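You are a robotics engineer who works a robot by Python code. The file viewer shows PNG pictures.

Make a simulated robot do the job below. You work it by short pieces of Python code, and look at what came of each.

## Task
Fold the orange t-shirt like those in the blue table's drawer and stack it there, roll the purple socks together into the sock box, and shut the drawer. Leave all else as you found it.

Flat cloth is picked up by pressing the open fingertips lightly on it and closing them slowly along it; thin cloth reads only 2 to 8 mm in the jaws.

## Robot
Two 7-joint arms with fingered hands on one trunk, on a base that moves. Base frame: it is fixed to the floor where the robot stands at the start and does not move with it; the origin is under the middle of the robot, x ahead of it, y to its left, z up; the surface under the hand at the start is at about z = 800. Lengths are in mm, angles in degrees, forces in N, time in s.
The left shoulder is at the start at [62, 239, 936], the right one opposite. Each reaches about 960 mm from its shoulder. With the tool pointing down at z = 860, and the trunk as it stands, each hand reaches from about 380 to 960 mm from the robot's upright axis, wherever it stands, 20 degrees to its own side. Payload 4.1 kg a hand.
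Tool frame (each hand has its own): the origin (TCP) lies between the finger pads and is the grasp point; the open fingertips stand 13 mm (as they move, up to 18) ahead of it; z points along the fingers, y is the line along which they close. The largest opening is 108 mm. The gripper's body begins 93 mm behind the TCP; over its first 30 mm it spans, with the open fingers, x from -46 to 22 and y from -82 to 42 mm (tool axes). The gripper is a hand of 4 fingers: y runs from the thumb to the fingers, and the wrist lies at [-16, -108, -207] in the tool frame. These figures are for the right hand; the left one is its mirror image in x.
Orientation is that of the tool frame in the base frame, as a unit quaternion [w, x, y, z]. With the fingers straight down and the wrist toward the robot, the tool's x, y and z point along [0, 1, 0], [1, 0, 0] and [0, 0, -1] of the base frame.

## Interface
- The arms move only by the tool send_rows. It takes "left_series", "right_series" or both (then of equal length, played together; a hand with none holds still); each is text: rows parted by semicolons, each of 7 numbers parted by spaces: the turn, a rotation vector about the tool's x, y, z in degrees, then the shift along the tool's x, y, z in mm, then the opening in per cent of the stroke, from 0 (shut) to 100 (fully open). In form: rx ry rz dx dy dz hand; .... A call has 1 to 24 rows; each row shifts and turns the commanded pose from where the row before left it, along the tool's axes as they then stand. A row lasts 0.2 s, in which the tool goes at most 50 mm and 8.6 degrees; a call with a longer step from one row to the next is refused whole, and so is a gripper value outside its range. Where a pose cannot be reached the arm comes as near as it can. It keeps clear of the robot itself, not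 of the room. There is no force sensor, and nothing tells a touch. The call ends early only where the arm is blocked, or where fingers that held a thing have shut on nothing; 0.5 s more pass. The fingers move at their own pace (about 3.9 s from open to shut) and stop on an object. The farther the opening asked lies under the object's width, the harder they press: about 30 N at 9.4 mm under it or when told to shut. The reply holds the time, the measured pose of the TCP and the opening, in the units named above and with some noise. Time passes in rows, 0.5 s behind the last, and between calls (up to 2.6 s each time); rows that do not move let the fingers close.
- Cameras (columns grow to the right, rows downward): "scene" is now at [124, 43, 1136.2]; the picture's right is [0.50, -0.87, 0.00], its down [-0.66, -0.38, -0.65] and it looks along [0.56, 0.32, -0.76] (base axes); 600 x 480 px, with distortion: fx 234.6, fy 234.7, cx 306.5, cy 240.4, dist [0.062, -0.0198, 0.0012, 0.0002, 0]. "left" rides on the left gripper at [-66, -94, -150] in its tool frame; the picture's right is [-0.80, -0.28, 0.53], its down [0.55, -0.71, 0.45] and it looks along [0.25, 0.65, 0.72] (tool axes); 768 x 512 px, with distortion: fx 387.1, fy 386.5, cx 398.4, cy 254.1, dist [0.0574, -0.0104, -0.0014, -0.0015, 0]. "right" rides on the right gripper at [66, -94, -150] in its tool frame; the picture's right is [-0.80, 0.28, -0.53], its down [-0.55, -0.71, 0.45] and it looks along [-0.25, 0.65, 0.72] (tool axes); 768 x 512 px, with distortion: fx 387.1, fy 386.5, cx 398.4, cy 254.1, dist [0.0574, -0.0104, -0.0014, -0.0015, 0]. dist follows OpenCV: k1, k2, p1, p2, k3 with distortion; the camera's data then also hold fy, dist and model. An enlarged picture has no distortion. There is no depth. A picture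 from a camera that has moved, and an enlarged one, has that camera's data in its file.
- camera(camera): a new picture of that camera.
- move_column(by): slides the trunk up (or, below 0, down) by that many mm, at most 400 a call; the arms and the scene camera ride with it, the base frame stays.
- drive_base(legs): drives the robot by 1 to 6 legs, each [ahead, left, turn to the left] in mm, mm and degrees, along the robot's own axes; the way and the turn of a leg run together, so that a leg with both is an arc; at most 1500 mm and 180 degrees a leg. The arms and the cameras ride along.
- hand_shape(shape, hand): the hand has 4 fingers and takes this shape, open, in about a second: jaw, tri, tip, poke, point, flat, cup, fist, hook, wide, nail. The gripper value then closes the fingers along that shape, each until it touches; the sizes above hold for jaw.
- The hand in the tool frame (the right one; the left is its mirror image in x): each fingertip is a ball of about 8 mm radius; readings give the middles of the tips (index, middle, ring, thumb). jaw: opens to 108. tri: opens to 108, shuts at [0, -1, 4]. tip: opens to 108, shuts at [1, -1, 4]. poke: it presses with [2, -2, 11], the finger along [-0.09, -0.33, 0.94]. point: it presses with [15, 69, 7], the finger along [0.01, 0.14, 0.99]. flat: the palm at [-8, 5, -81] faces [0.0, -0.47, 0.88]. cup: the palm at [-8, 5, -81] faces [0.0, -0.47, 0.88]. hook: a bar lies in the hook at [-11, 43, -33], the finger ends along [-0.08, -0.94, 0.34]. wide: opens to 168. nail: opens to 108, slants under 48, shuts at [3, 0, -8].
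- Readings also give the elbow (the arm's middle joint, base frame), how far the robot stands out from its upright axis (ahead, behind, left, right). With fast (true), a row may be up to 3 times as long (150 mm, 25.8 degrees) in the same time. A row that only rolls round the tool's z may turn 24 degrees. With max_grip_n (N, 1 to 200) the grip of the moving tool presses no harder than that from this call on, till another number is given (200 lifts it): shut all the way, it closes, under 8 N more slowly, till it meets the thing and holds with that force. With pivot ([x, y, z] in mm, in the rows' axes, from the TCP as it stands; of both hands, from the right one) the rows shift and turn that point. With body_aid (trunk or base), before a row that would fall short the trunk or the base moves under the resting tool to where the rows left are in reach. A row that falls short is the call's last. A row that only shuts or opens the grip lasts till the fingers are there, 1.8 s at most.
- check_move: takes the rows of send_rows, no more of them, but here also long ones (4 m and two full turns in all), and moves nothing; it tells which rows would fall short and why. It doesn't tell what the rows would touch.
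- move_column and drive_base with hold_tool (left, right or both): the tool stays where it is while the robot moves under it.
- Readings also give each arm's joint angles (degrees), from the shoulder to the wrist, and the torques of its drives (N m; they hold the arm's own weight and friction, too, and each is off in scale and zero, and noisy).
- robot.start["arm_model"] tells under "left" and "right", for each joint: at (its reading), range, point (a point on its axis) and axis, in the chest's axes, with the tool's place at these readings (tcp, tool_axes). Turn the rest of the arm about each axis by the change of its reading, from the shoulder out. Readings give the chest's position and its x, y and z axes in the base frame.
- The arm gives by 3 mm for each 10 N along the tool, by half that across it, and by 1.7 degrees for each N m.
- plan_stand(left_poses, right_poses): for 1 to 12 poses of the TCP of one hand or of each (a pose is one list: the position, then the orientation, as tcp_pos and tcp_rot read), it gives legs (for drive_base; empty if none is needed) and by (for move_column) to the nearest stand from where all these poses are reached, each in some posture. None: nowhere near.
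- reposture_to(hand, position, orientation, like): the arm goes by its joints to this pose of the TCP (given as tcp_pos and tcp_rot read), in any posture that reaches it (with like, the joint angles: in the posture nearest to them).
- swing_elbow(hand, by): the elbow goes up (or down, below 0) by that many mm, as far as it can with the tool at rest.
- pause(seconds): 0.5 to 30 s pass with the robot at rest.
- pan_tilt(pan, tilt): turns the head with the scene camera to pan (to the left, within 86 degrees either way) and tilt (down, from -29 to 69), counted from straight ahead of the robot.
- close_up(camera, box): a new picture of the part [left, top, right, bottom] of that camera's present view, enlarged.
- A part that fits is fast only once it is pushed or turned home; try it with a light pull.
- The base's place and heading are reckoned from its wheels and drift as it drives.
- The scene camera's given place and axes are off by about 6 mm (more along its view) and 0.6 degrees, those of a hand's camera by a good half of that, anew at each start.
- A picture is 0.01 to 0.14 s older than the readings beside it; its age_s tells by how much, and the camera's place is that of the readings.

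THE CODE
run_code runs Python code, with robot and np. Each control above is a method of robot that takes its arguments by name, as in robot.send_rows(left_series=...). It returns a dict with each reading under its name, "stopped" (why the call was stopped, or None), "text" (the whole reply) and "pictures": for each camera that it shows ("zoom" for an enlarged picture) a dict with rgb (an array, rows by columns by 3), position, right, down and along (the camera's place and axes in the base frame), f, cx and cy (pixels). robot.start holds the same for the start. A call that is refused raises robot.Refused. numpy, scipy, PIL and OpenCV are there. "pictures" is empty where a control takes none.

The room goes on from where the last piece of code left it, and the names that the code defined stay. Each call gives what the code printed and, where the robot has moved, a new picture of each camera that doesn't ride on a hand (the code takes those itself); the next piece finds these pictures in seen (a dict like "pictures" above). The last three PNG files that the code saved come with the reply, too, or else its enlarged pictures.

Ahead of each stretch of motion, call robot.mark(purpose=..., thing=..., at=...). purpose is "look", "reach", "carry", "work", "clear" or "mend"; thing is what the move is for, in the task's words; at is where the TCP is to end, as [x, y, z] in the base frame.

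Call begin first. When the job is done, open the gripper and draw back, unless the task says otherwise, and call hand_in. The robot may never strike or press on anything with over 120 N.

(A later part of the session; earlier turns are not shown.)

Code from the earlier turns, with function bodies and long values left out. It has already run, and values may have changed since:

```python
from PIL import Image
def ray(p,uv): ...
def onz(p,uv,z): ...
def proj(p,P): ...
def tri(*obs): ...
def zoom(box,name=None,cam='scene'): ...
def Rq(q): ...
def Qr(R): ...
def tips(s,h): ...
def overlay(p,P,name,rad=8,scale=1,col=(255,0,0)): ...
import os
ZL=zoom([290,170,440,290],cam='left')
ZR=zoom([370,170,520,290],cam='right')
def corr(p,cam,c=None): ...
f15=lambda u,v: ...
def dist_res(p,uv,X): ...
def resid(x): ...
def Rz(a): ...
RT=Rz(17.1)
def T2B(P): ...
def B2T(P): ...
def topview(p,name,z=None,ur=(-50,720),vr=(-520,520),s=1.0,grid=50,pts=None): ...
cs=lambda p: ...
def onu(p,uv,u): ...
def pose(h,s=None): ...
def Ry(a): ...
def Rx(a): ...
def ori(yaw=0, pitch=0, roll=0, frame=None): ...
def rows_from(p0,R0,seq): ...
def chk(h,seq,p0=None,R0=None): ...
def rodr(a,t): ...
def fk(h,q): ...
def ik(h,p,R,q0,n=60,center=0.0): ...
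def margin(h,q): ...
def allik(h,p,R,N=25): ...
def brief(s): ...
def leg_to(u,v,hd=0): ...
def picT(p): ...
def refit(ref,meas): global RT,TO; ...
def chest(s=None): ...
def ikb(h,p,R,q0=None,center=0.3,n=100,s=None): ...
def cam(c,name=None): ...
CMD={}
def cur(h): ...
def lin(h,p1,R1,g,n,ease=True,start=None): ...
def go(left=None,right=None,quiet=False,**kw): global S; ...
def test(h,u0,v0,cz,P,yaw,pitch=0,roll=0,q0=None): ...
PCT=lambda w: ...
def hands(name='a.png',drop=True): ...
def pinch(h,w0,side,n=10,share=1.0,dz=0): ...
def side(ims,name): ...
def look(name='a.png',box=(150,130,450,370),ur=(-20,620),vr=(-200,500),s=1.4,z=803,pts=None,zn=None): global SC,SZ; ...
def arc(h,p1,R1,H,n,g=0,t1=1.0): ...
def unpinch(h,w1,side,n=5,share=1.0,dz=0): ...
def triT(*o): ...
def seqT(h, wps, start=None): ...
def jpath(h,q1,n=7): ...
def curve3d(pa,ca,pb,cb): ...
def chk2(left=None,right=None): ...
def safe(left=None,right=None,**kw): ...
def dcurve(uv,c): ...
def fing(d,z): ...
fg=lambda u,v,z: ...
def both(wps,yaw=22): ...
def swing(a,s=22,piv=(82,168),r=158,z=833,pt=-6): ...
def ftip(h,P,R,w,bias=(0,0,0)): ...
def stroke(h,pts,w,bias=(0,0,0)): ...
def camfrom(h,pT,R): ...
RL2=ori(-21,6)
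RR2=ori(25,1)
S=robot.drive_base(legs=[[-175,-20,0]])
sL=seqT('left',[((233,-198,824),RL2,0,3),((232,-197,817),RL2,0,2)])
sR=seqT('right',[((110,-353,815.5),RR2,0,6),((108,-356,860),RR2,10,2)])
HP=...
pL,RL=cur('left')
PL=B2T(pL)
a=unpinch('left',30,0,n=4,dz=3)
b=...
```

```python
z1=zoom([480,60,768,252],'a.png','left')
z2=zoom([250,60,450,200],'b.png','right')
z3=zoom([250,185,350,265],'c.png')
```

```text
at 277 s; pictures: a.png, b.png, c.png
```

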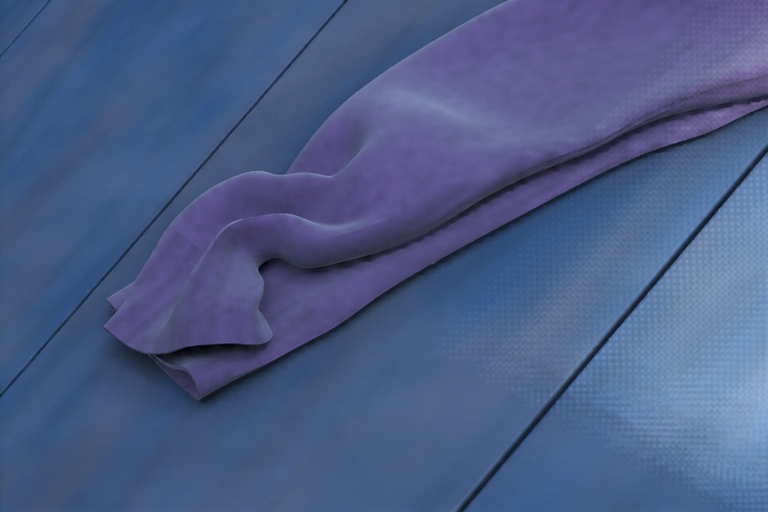

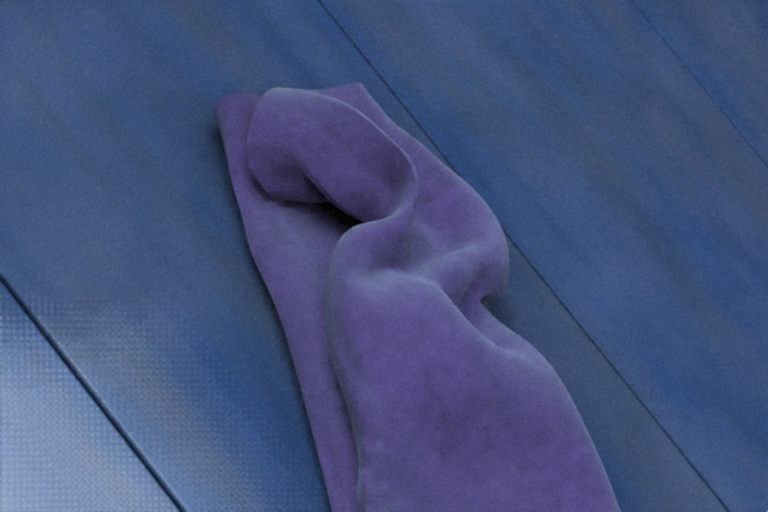

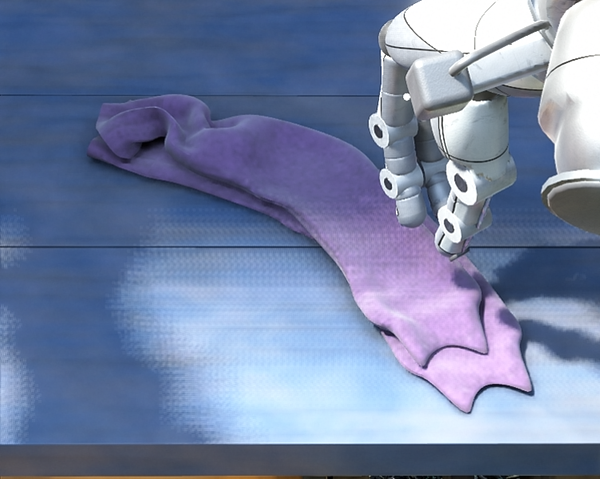

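```python
qr=S['right_joint angles']
for u0,v0,cz in [(-440,-294,1089),(-470,-230,1089),(-450,-200,1089)]:
    print('stand',u0,v0,cz)
    for P,yw in [((240,-185,815),72),((200,-280,820),55),((140,-330,820),28)]:
        for pt in (-35,0,40):
            q,e,J=test('right',u0,v0,cz,P,yw,pt,q0=qr)
            print(P,yw,pt,np.round(q),np.round(e,1),'elb',J[3].round(),'wr',J[5].round())
    for P,yw,pt in [((-155,-135,700),28,-15),((-155,-135,700),60,-15),((-155,-135,830),60,-15)]:
        q,e,J=test('right',u0,v0,cz,P,yw,pt,q0=qr)
        print(P,yw,pt,np.round(q),np.round(e,1),'elb',J[3].round(),'wr',J[5].round())
```

```text
stand -440 -294 1089
(240, -185, 815) 72 -35 [ 91.  -0. -77.  41.  91. -82. -14.] 0.0 elb [   8. -388. 1080.] wr [ 265. -161. 1047.]
(240, -185, 815) 72 0 [ 74.  24. -67.  83.  77. -55.  -1.] 0.0 elb [  23. -573. 1018.] wr [ 222. -293. 1022.]
(240, -185, 815) 72 40 [ 67.  36. -85.  90.  51.   6.  22.] 0.0 elb [  -6. -663.  991.] wr [ 189. -395.  904.]
(200, -280, 820) 55 -35 [ 89.  24. -84.  78.  92. -78.  17.] 0.0 elb [  36. -543. 1108.] wr [ 230. -265. 1052.]
(200, -280, 820) 55 0 [ 67.  39. -68. 106.  60. -58.  28.] 0.0 elb [  -9. -681. 1009.] wr [ 151. -378. 1027.]
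(200, -280, 820) 55 40 [ 40.  42. -59. 109.  16. -18.  41.] 0.0 elb [-111. -739.  880.] wr [  89. -466.  909.]
(140, -330, 820) 28 -35 [ 87.  37. -86. 100.  90. -75.  52.] 0.0 elb [  22. -630. 1126.] wr [ 174. -330. 1052.]
(140, -330, 820) 28 0 [ 66.  47. -76. 125.  39. -70.  70.] 0.0 elb [ -29. -727. 1024.] wr [  52. -395. 1027.]
(140, -330, 820) 28 40 [ 26.  38. -58. 124. -21. -51.  66.] 0.0 elb [-182. -738.  818.] wr [ -43. -446.  909.]
(-155, -135, 700) 28 -15 [  77.    4. -103.  126.   41.  -88.  116.] 0.0 elb [   6. -446.  984.] wr [-192. -173.  928.]
(-155, -135, 700) 60 -15 [  72.    8. -100.  125.   38.  -78.   79.] 0.0 elb [   4. -482.  961.] wr [-166. -187.  928.]
(-155, -135, 830) 60 -15 [ 97.  13. -92. 135.  57. -71.  89.] 0.0 elb [  28. -458. 1139.] wr [-166. -187. 1058.]
stand -470 -230 1089
(240, -185, 815) 72 -35 [ 89.   7. -77.  44.  91. -82. -18.] 0.0 elb [  -7. -369. 1080.] wr [ 265. -161. 1047.]
(240, -185, 815) 72 0 [ 71.  28. -62.  81.  82. -58. -11.] 0.0 elb [ -14. -543. 1014.] wr [ 222. -293. 1022.]
(240, -185, 815) 72 40 [ 64.  39. -85.  79.  16.  19.  56.] 0.0 elb [ -48. -624.  987.] wr [ 189. -395.  904.]
(200, -280, 820) 55 -35 [ 87.  29. -83.  77.  92. -78.   9.] 0.0 elb [   2. -517. 1106.] wr [ 230. -265. 1052.]
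(200, -280, 820) 55 0 [ 66.  45. -66. 104.  67. -55.  18.] 0.0 elb [ -54. -654. 1021.] wr [ 151. -378. 1027.]
(200, -280, 820) 55 40 [ 42.  49. -60. 106.  28. -10.  33.] 0.0 elb [-146. -713.  918.] wr [  89. -466.  909.]
(140, -330, 820) 28 -35 [ 85.  43. -85.  98.  90. -76.  44.] 0.0 elb [ -21. -605. 1122.] wr [ 174. -330. 1052.]
(140, -330, 820) 28 0 [ 61.  54. -70. 123.  43. -65.  60.] 0.0 elb [ -90. -706. 1021.] wr [  52. -395. 1027.]
(140, -330, 820) 28 40 [ 26.  47. -53. 121. -18. -40.  69.] 0.0 elb [-225. -723.  853.] wr [ -43. -446.  909.]
(-155, -135, 700) 28 -15 [  71.   16. -102.  132.   35.  -89.  109.] 0.0 elb [ -20. -465.  968.] wr [-192. -173.  928.]
(-155, -135, 700) 60 -15 [ 66.  20. -98. 132.  35. -78.  71.] 0.0 elb [ -31. -500.  945.] wr [-166. -187.  928.]
(-155, -135, 830) 60 -15 [ 92.  24. -92. 142.  54. -71.  83.] 0.0 elb [   5. -477. 1124.] wr [-166. -187. 1058.]
stand -450 -200 1089
(240, -185, 815) 72 -35 [ 88.  16. -81.  62.  92. -80. -10.] 0.0 elb [  24. -403. 1091.] wr [ 265. -161. 1047.]
(240, -185, 815) 72 0 [ 69.  34. -63.  89.  81. -57.  -8.] 0.0 elb [  -4. -552. 1014.] wr [ 222. -293. 1022.]
(240, -185, 815) 72 40 [ 63.  45. -85.  86.  18.  18.  53.] 0.0 elb [ -44. -627.  991.] wr [ 189. -395.  904.]
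(200, -280, 820) 55 -35 [ 86.  35. -84.  86.  92. -77.  12.] 0.0 elb [  15. -526. 1112.] wr [ 230. -265. 1052.]
(200, -280, 820) 55 0 [ 63.  50. -65. 109.  67. -54.  18.] 0.0 elb [ -53. -654. 1023.] wr [ 151. -378. 1027.]
(200, -280, 820) 55 40 [ 39.  54. -59. 110.  28.  -8.  33.] 0.0 elb [-150. -709.  925.] wr [  89. -466.  909.]
(140, -330, 820) 28 -35 [ 84.  48. -85. 104.  89. -75.  45.] 0.0 elb [ -15. -608. 1126.] wr [ 174. -330. 1052.]
(140, -330, 820) 28 0 [ 58.  59. -68. 127.  43. -65.  59.] 0.0 elb [ -95. -704. 1022.] wr [  52. -395. 1027.]
(140, -330, 820) 28 40 [ 21.  52. -51. 125. -19. -38.  71.] 0.0 elb [-234. -719.  864.] wr [ -43. -446.  909.]
(-155, -135, 700) 28 -15 [  69.   18. -105.  138.   32.  -92.  111.] 0.0 elb [  -5. -457.  956.] wr [-192. -173.  928.]
(-155, -135, 700) 60 -15 [  64.   23. -100.  137.   31.  -81.   72.] 0.0 elb [ -18. -494.  936.] wr [-166. -187.  928.]
(-155, -135, 830) 60 -15 [  52.   11.  -66.  142.   49. -113.   58.] 21.2 elb [ -56. -438.  866.] wr [-150. -168. 1054.]
at 277 s; pictures: none, as the robot has not moved
```

```python
robot.mark(purpose='reach',thing='purple socks',at=T2B([238,-188,850]).tolist())
S=robot.drive_base(legs=[leg_to(-450,-230,0)],hold_tool='left'); CMD.clear(); brief(S)
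R0=ori(73,-4,3)
p,R=pose('right'); P0=B2T(p)
a=seqT('right',[((P0+np.array([238,-190,860]))/2+[0,0,8],ori(49,-2,2),28,4),([238,-190,858],R0,46,4)])
safe(right=a)
look('a.png',box=(230,140,410,300), ur=(-20,450), vr=(-500,-80), s=2, zn='b.png')
P=hands('c.png')
```

```text
t 280.7 stopped None base [-16.8, -146.8, 16.5] inT [-452.2 -226.2] chest z 1087.9
  left T [169.2 -28.3 905.6] w 33.1 q [86.8, 76.3, -96.3, 129.0, 43.7, -45.4, 74.0] elb [-139.  307. 1185.]
  right T [ 217.8 -296.6  859.8] w 9.3 q [63.8, 45.3, -61.7, 112.6, 46.8, -71.8, 55.3] elb [ -43. -656. 1011.]
  right off [0.2 0.3 0.5] 0.2
t 282.7 stopped None base [-16.8, -146.9, 16.5] inT [-452.2 -226.3] chest z 1087.9
  left T [169.  -27.8 905.6] w 33.1 q [86.8, 76.3, -96.3, 129.1, 43.7, -45.5, 74.1] elb [-139.  307. 1185.]
  right T [ 238.2 -189.7  858.5] w 42.6 q [75.3, 30.7, -60.9, 84.4, 86.4, -65.0, -7.7] elb [   7. -548. 1045.]
at 283 s; pictures: scene, b.png, a.png, c.png
```

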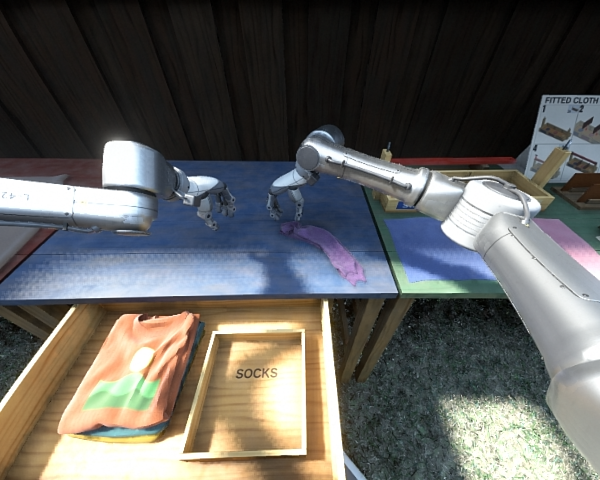

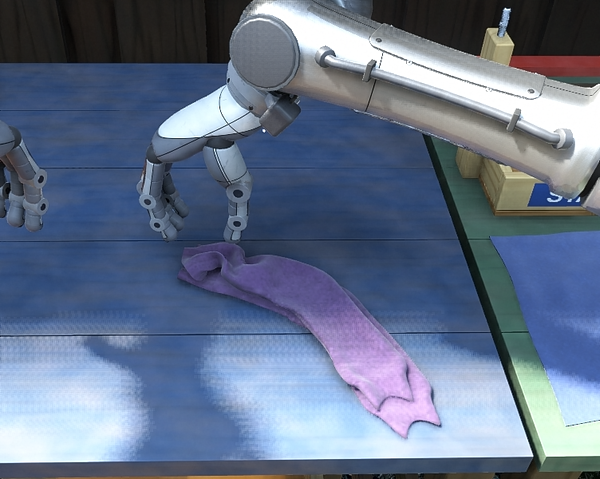

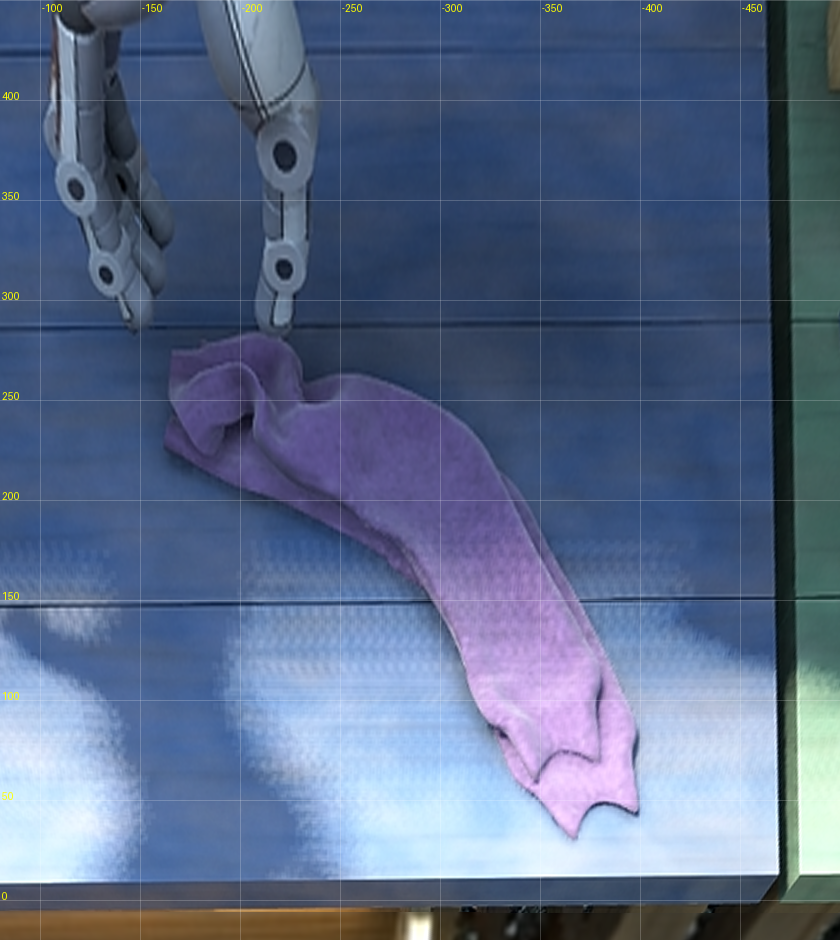

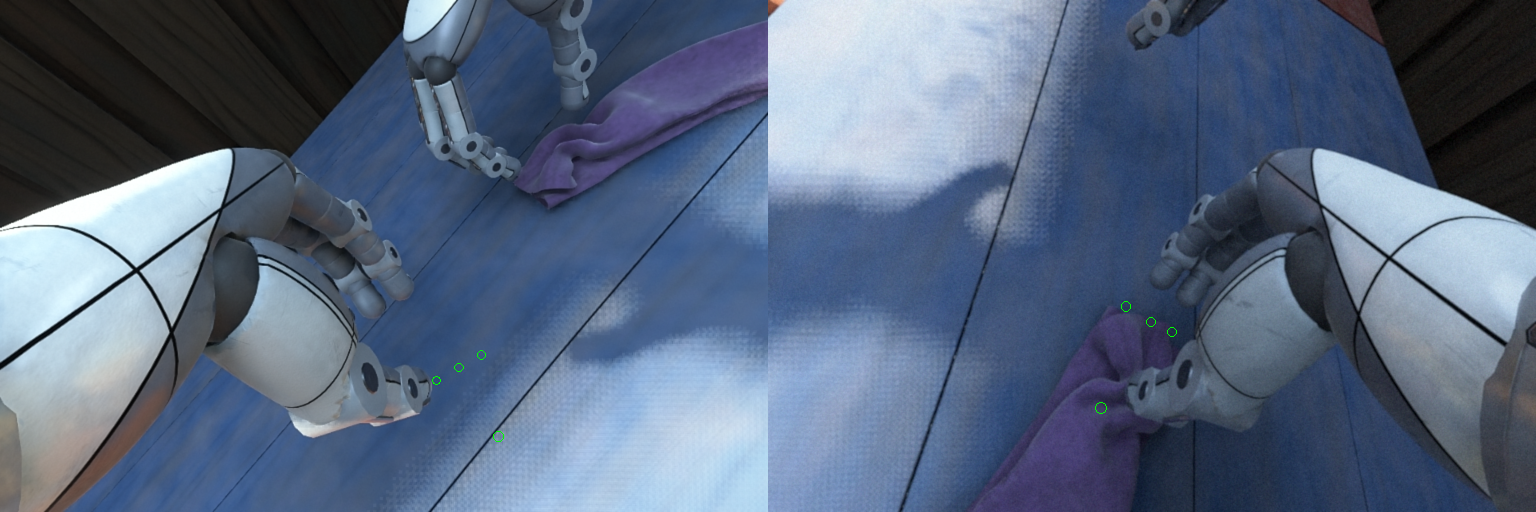

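```python
t=B2T(tips(S,'right')); print(t, S['right_fingertips'])
zr=corr(zoom([220,260,520,460],None,'right'),'right')
t2=t.copy(); t2[:,2]=803
overlay(zr,T2B(t2),'a.png',rad=8,col=(0,255,0))
topview([P['right']],'b.png',z=803,ur=(170,320),vr=(-300,-120),s=4,pts=t)
```

```text
[[ 238.3 -158.8  852.8]
 [ 256.3 -165.   850.5]
 [ 272.2 -168.2  855.9]
 [ 231.2 -220.2  857.9]] [[8.7, 30.0, 4.0], [-10.4, 29.4, 5.4], [-26.3, 30.6, -0.9], [-2.3, -31.0, 2.7]]
at 283 s; pictures: a.png, b.png
```

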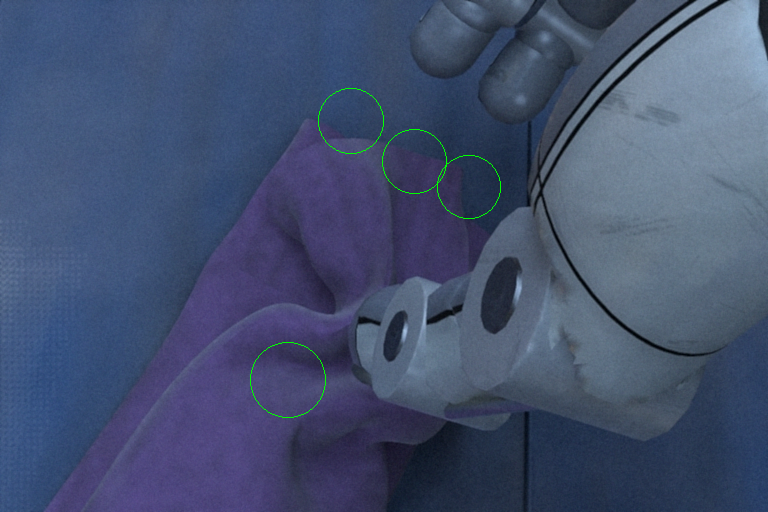

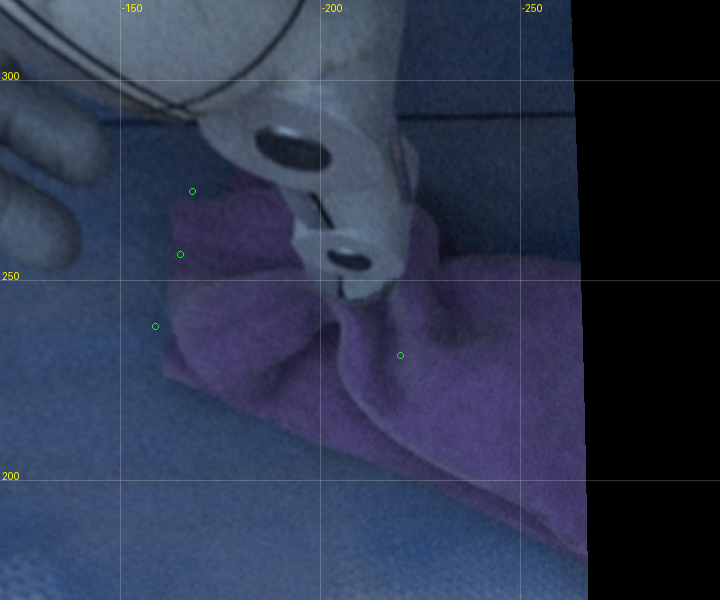

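```python
robot.mark(purpose='reach',thing='purple socks',at=T2B([230,-205,814]).tolist())
R0=ori(77,-1,3)
a=seqT('right',[([234,-186,832],R0,46,2),([234,-187,818],R0,46,2),([234,-187,813],R0,46,2)])
safe(right=a,max_grip_n=12)
b=pinch('right',46,-1,n=10,share=0.8,dz=1.5)
safe(right=b)
def view(box=(250,175,370,271)):
    global SZ,HP
    SZ=cs(zoom(list(box),'a.png')); HP=hands('c.png')
view()
z=zoom([420,40,768,272],'b.png','left')
```

```text
right off [0.1 0.3 1.9] 0.2
t 284.1 stopped None base [-16.8, -146.9, 16.5] inT [-452.2 -226.3] chest z 1088.1
  left T [168.7 -27.8 906. ] w 33.1 q [86.8, 76.3, -96.3, 129.1, 43.7, -45.4, 74.1] elb [-139.  307. 1185.]
  right T [ 234.1 -186.7  814.9] w 42.9 q [71.3, 29.8, -61.5, 83.3, 86.9, -60.8, -14.8] elb [   2. -551. 1016.]
  right off [-0.4 -0.3  0.5] 0.2
t 287.5 stopped None base [-16.8, -146.9, 16.5] inT [-452.2 -226.3] chest z 1088.0
  left T [168.9 -27.9 905.8] w 33.1 q [86.8, 76.3, -96.3, 129.1, 43.7, -45.4, 74.1] elb [-139.  307. 1185.]
  right T [ 229.5 -205.2  815. ] w 10.4 q [70.1, 32.3, -61.0, 86.1, 87.1, -61.1, -14.8] elb [  -4. -569. 1015.]
at 288 s; pictures: scene, a.png, c.png, b.png
```

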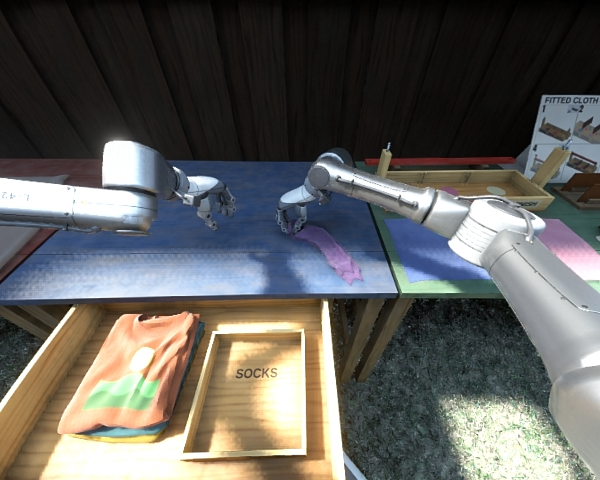

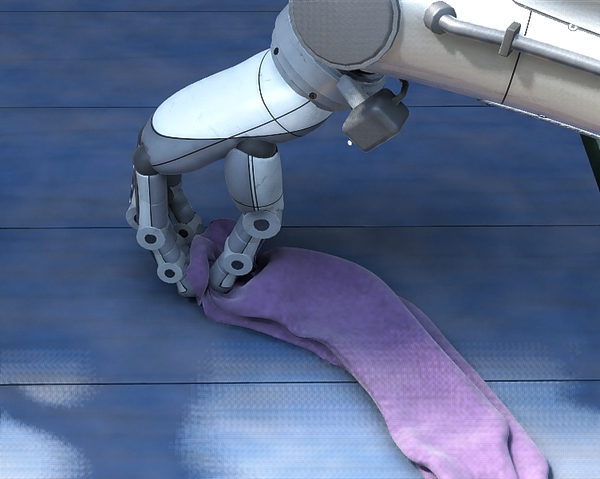

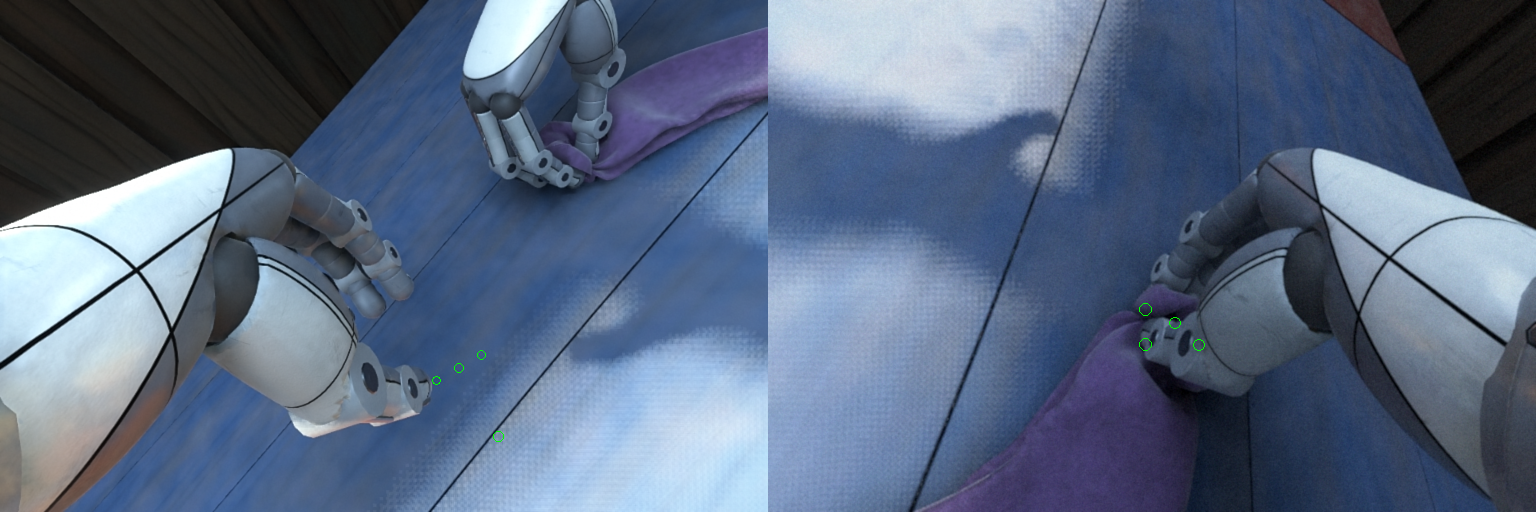

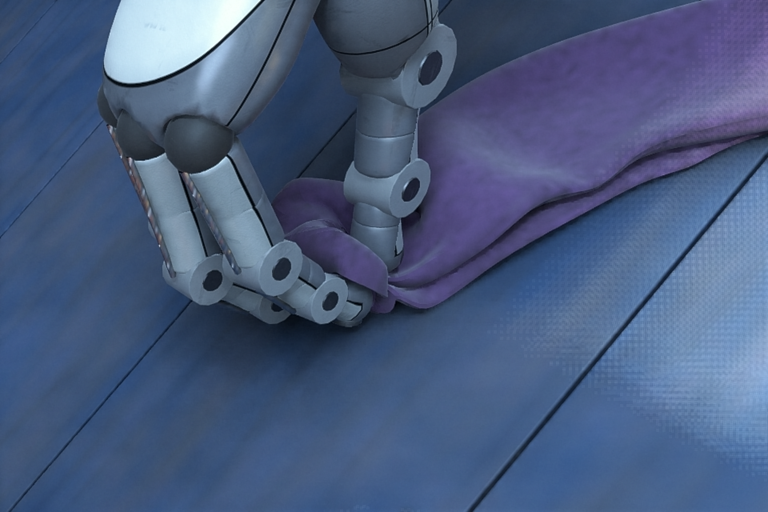

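```python
def dvec(yaw): return -np.array([np.cos(np.radians(yaw)),np.sin(np.radians(yaw)),0])
def rollpath(P0,pts,w=0):
    # pts: (s,z,yaw,pitch,n[,w]) ; s is summed along the rolling direction
    out=[];P=np.array(P0,float);s0=0
    for q in pts:
        s,z,yw,pt,n=q[:5]; P=P+dvec(yw)*(s-s0); P[2]=z; s0=s
        out.append((P.copy(),ori(yw,pt,3),q[5] if len(q)>5 else w,n))
    return out
P0=B2T(cur('right')[0])
wp=rollpath(P0,[(0,822,77,4,1),(2,831,76,10,1),(7,840,75,16,1),(14,846,74,22,1),(23,849,73,28,1),(32,847,72,34,1),(40,841,72,39,1),(45,833,72,42,1)])
robot.mark(purpose='work',thing='purple socks',at=T2B(wp[-1][0]).tolist())
safe(right=seqT('right',wp))
view()
z=zoom([420,40,768,272],'b.png','left')
```

```text
right off [-0.2 -0.9  0.4] 0.2
t 289.8 stopped None base [-16.8, -146.9, 16.5] inT [-452.2 -226.3] chest z 1087.4
  left T [168.9 -28.3 905.8] w 33.1 q [86.8, 76.3, -96.3, 129.0, 43.8, -45.4, 74.0] elb [-139.  307. 1185.]
  right T [ 216.5 -248.8  833.4] w 10.4 q [41.9, 40.5, -38.2, 100.1, 102.0, -34.0, -39.7] elb [-111. -670.  893.]
at 290 s; pictures: scene, a.png, c.png, b.png
```

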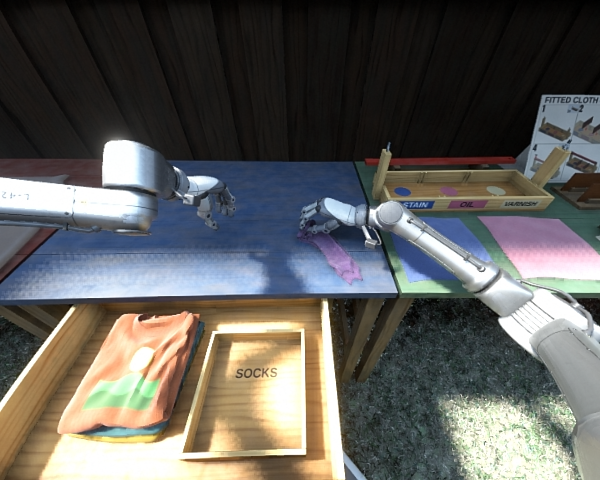

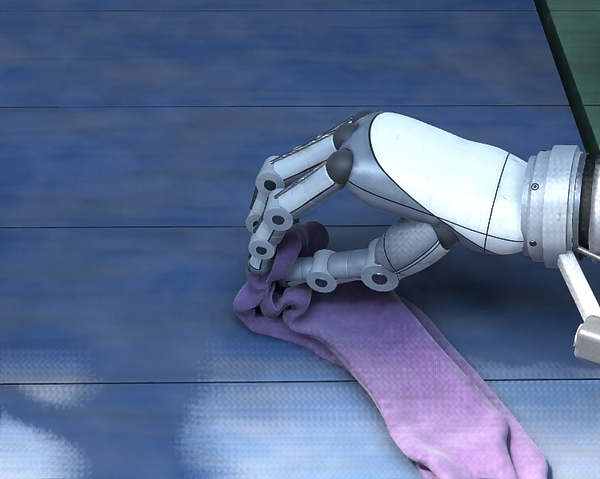

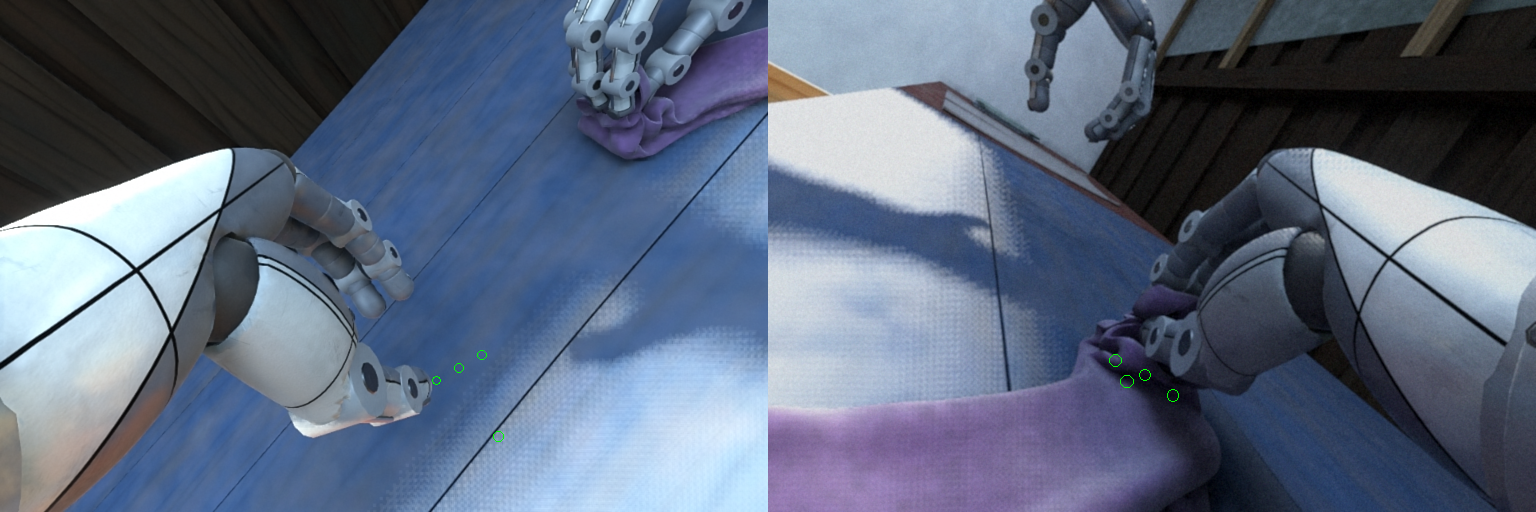

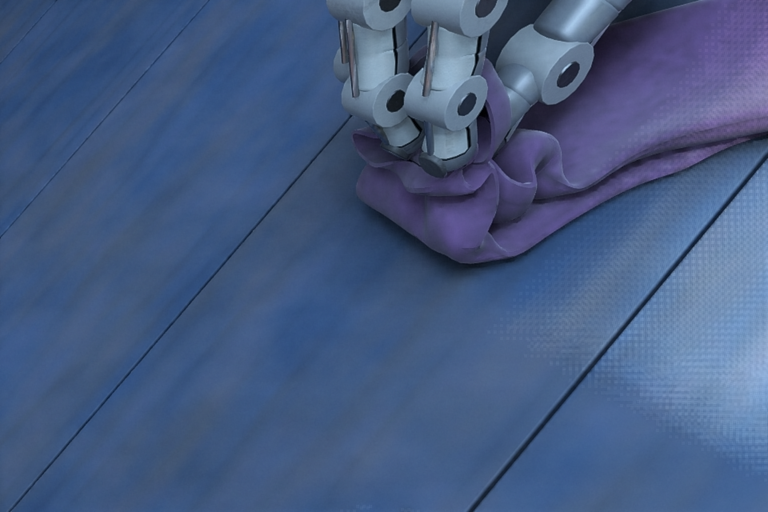

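```python
def FT(O,pts,lat=0):
    # O: origin (u,v); pts: (Fs,Fz,Ts,Tz,yaw,n); fingers behind, thumb ahead; Fs is summed along the heading
    out=[];Pf=np.array([O[0],O[1],0.]);s0=0
    for Fs,Fz,Ts,Tz,yw,n in pts:
        d=dvec(yw); Pf=Pf+d*(Fs-s0); s0=Fs
        D=np.hypot(Ts-Fs,Tz-Fz); pt=np.degrees(np.arctan2(Fz-Tz,Ts-Fs)+1.7/D)
        R=ori(yw,pt,3); M=Pf+d*(Ts-Fs)/2+[0,0,(Fz+Tz)/2]
        out.append((M-3.7*(R[:,2]@RT),R,max(D-16,0),n))
    return out
Pc=B2T(cur('right')[0]); O=Pc-45*dvec(72)
wp=FT(O,[(33,843,62,824,72,2),(38,850,76,828,70,2),(48,852,92,832,67,1),(60,847,110,835,64,2),(68,838,121,836,62,2),(71,829,125,837,61,2),(69,840,124,848,61,1),(60,858,116,868,61,2)])
for q in wp: print(q[0].round(1),round(q[2],1))
robot.mark(purpose='work',thing='purple socks',at=T2B(wp[-1][0]).tolist())
safe(right=seqT('right',wp))
view()
z=zoom([420,0,768,232],'b.png','left')
```

```text
[ 215.4 -252.5  836.5] 18.7
[ 211.7 -261.   842.1] 27.9
[ 205.8 -272.3  845.3] 32.3
[ 198.3 -284.7  844.6] 35.4
[ 193.4 -292.   840.7] 37.0
[ 191.6 -294.3  836.7] 38.6
[ 192.4 -293.   847.7] 39.6
[ 196.5 -285.4  866.7] 40.9
  right off [-0.2 -0.   0.4] 0.2
t 293.0 stopped None base [-16.8, -146.9, 16.5] inT [-452.2 -226.3] chest z 1087.1
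  left T [169.  -27.9 905.7] w 33.1 q [86.9, 76.3, -96.3, 129.1, 43.9, -45.4, 74.0] elb [-139.  307. 1184.]
  right T [ 196.4 -285.4  867.1] w 37.7 q [70.1, 44.5, -59.2, 102.8, 80.9, -69.0, 9.6] elb [ -26. -641. 1046.]
at 293 s; pictures: scene, a.png, c.png, b.png
```

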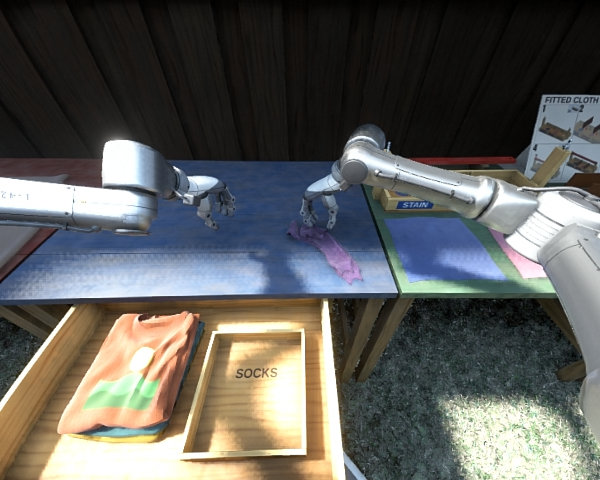

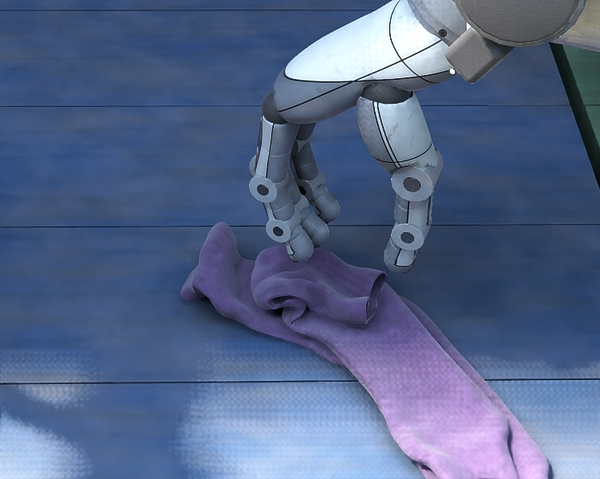

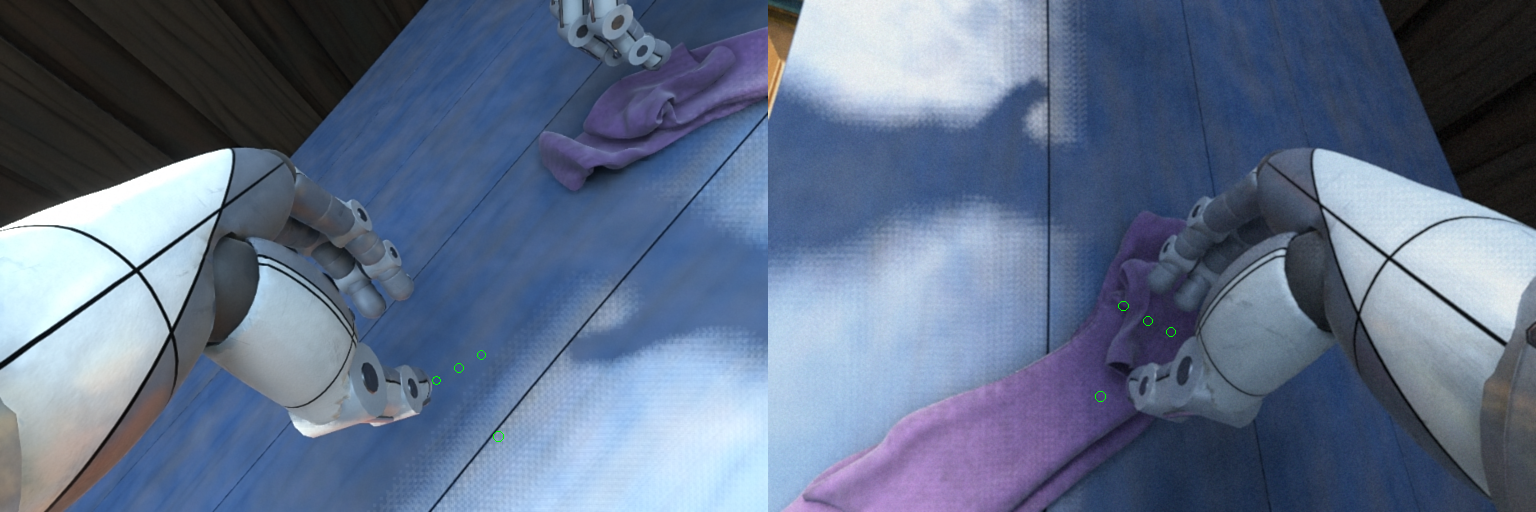

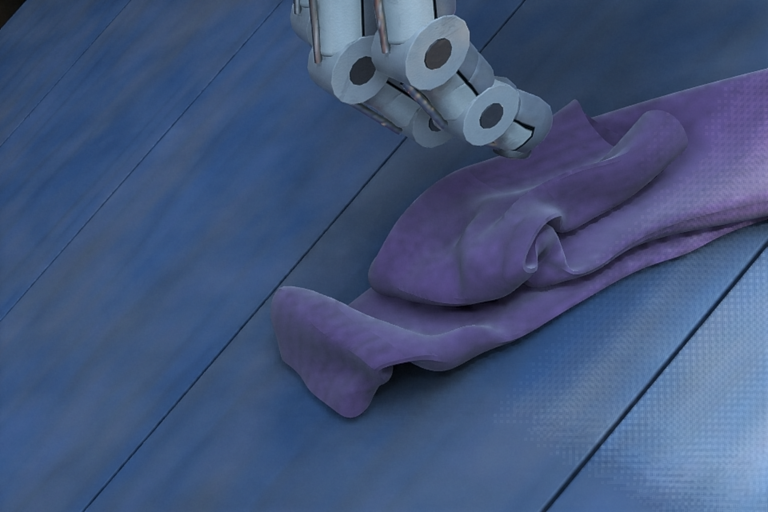

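```python
SZ=cs(zoom([275,205,345,261],'a.png'))
zl=corr(zoom([510,10,768,210],'b.png','left'),'left')
zr=corr(zoom([200,180,560,460],None,'right'),'right')
A=topview([SZ],None,z=812,ur=(120,310),vr=(-370,-160),s=3,grid=25)
B=topview([zl],None,z=812,ur=(120,310),vr=(-370,-160),s=3,grid=25)
def tv(p,z,ur,vr,s=3):
    topview([p],'_t.png',z=z,ur=ur,vr=vr,s=s,grid=25); im=np.array(Image.open('_t.png').convert('RGB')); os.remove('_t.png'); return im
side([tv(p,812,(120,310),(-370,-160),2.6) for p in (SZ,zl,zr)],'c.png')
print(B2T(SZ['position']),B2T(zl['position']),B2T(zr['position']))
```

```text
[-306.3 -237.2 1299.7] [  43.2  -50.6 1044. ] [ 111.5 -322.2 1035.6]
at 293 s; pictures: a.png, b.png, c.png
```

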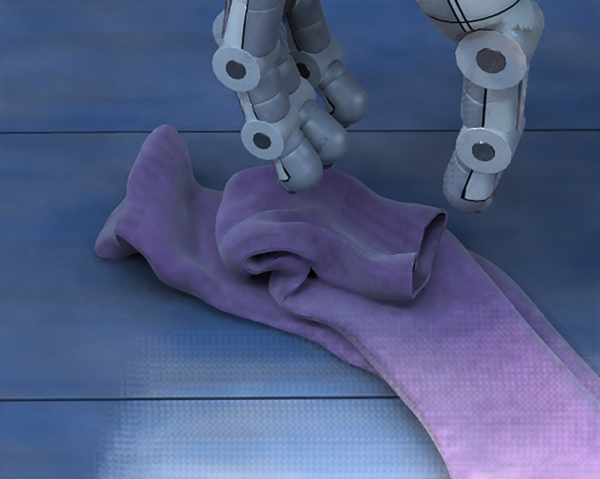

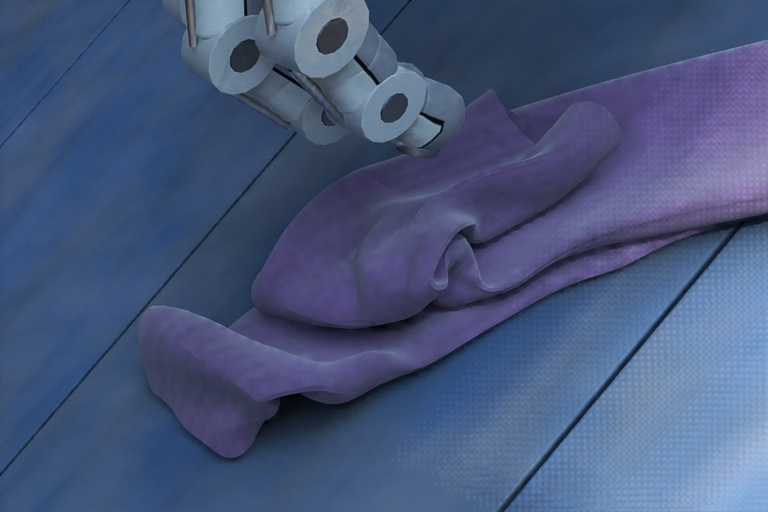

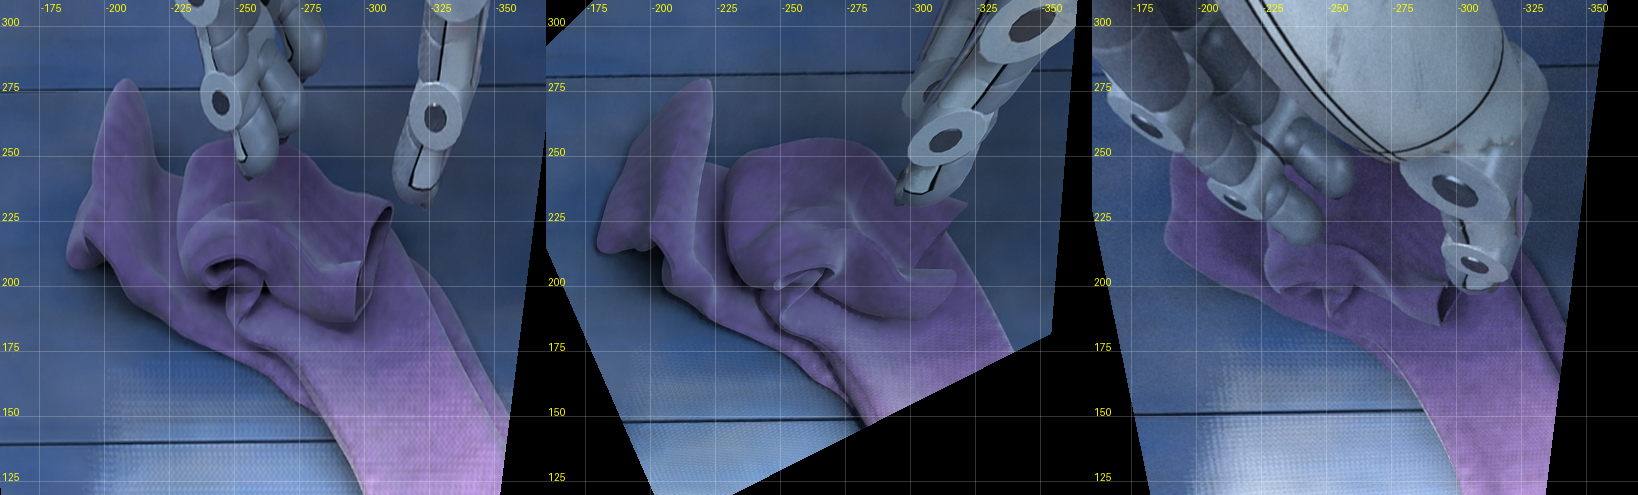

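```python
O=(226,-178)
wp=FT(O,[(30,856,108,868,69,4),(2,845,104,866,75,4),(-3,822,110,848,76,3),(-2,809.5,112,839,76,2),(10,809,125,836,76,1),(21,809,137,829,76,1),(24,809,140,819.5,76,2),
         (28,809,120,819,75,5),(32,809,98,820,74,5),(35,809.5,78,824,72,4),(37,810,67,826,71,3)])
for q in wp: print(q[0].round(1),round(q[2],1))
robot.mark(purpose='work',thing='purple socks',at=T2B(wp[-1][0]).tolist())
sq=seqT('right',wp)
safe(right=sq)
def view(box=(270,200,350,264),lb=(490,0,768,200)):
    global SZ,HP,ZL,ZR
    SZ=cs(zoom(list(box),'a.png')); ZL=corr(zoom(list(lb),'b.png','left'),'left'); ZR=cam('right','c.png')
view()
```

```text
[ 201.6 -242.   865.7] 62.9
[ 209.7 -227.6  859.1] 88.1
[ 210.4 -228.2  838.6] 100.0
[ 210.1 -229.6  827.8] 101.8
[ 207.  -241.8  826.1] 102.1
[ 204.2 -253.2  822.6] 101.7
[ 203.4 -256.4  817.9] 100.5
[ 204.5 -248.3  817.7] 76.5
[ 206.3 -239.3  818.2] 50.9
[ 208.  -230.4  820.3] 29.4
[ 209.3 -225.5  821.3] 18.0
  right off [-0.2 -1.1 -0. ] 0.2
t 300.6 stopped None base [-16.8, -146.9, 16.5] inT [-452.2 -226.3] chest z 1088.3
  left T [169.  -27.9 905.7] w 33.1 q [86.7, 76.3, -96.3, 129.1, 43.6, -45.5, 74.1] elb [-139.  307. 1185.]
  right T [ 209.1 -226.6  821.3] w 19.4 q [78.6, 26.8, -67.9, 81.0, 85.1, -80.1, -3.0] elb [  15. -516. 1055.]
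at 301 s; pictures: scene, a.png, b.png, c.png
```

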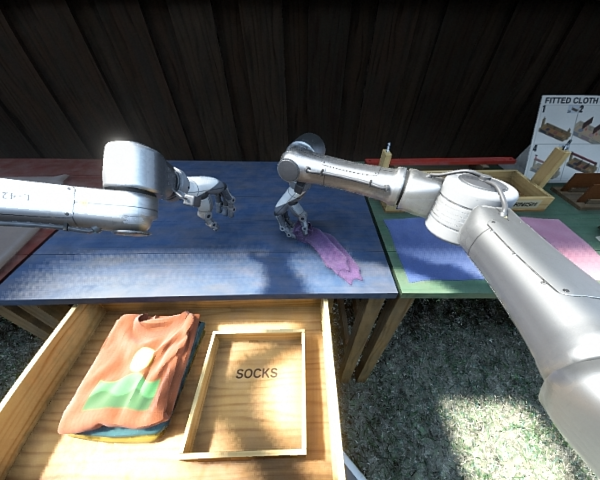

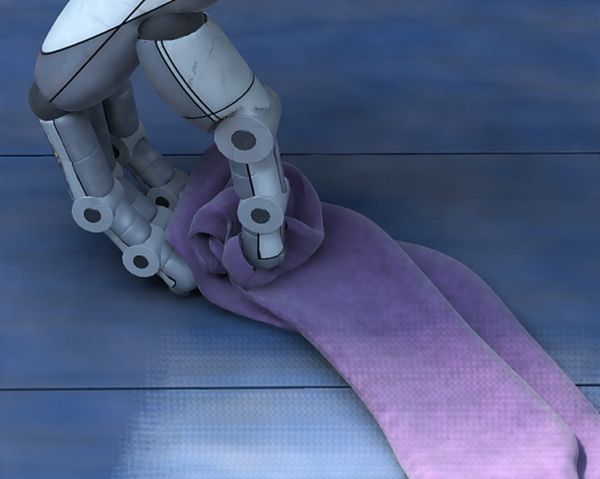

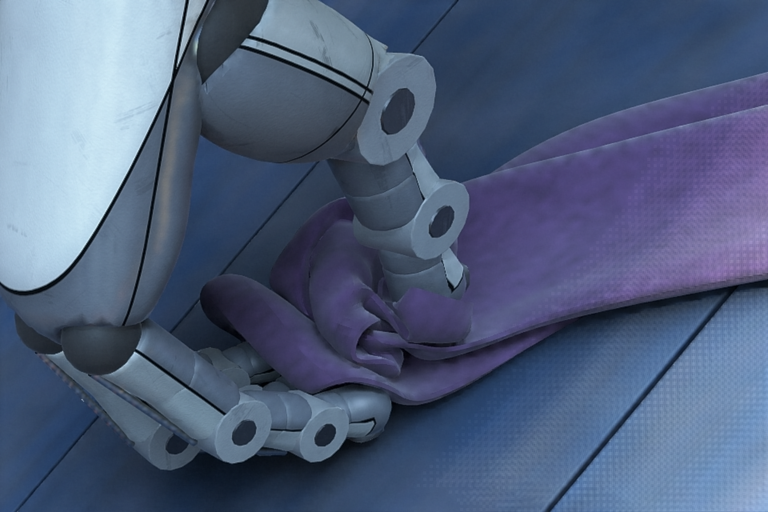

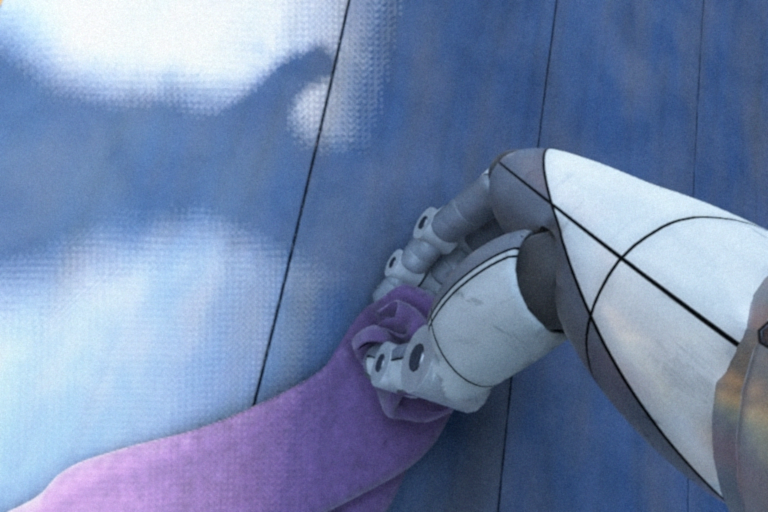

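```python
P0=B2T(cur('right')[0])
wp=rollpath(P0,[(0,822,71,-25,2,8),(0,826,70,-19,1,4),(2,831,68,-12,1,0),(5,836,66,-5,1,0),(9,840,64,2,1,0),(13,842,62,9,1,0),(18,843,59,16,1,0),(23,843,56,23,1,0),(28,842,54,30,1,0),(33,839,52,36,1,0),(37,835,50,42,1,0)])
print(wp[-1][0])
robot.mark(purpose='work',thing='purple socks',at=T2B(wp[-1][0]).tolist())
safe(right=seqT('right',wp),max_grip_n=10)
view(lb=(510,0,768,200))
print(B2T(tips(S,'right')))
```

```text
[ 189.7 -256.7  835. ]
  right off [ 0.2 -1.4  0.3] 0.2
t 303.6 stopped None base [-16.8, -146.9, 16.5] inT [-452.2 -226.3] chest z 1088.1
  left T [169.2 -28.2 905.6] w 33.1 q [86.7, 76.2, -96.4, 128.9, 43.8, -45.3, 74.0] elb [-139.  307. 1185.]
  right T [ 189.9 -258.1  835.3] w 0.0 q [29.0, 37.8, -41.8, 115.8, 30.3, -27.5, 21.7] elb [-175. -670.  830.]
[[ 187.4 -246.   835.2]
 [ 203.5 -255.9  835.9]
 [ 211.2 -275.4  834.6]
 [ 184.3 -263.7  821.2]]
at 304 s; pictures: scene, a.png, b.png, c.png
```

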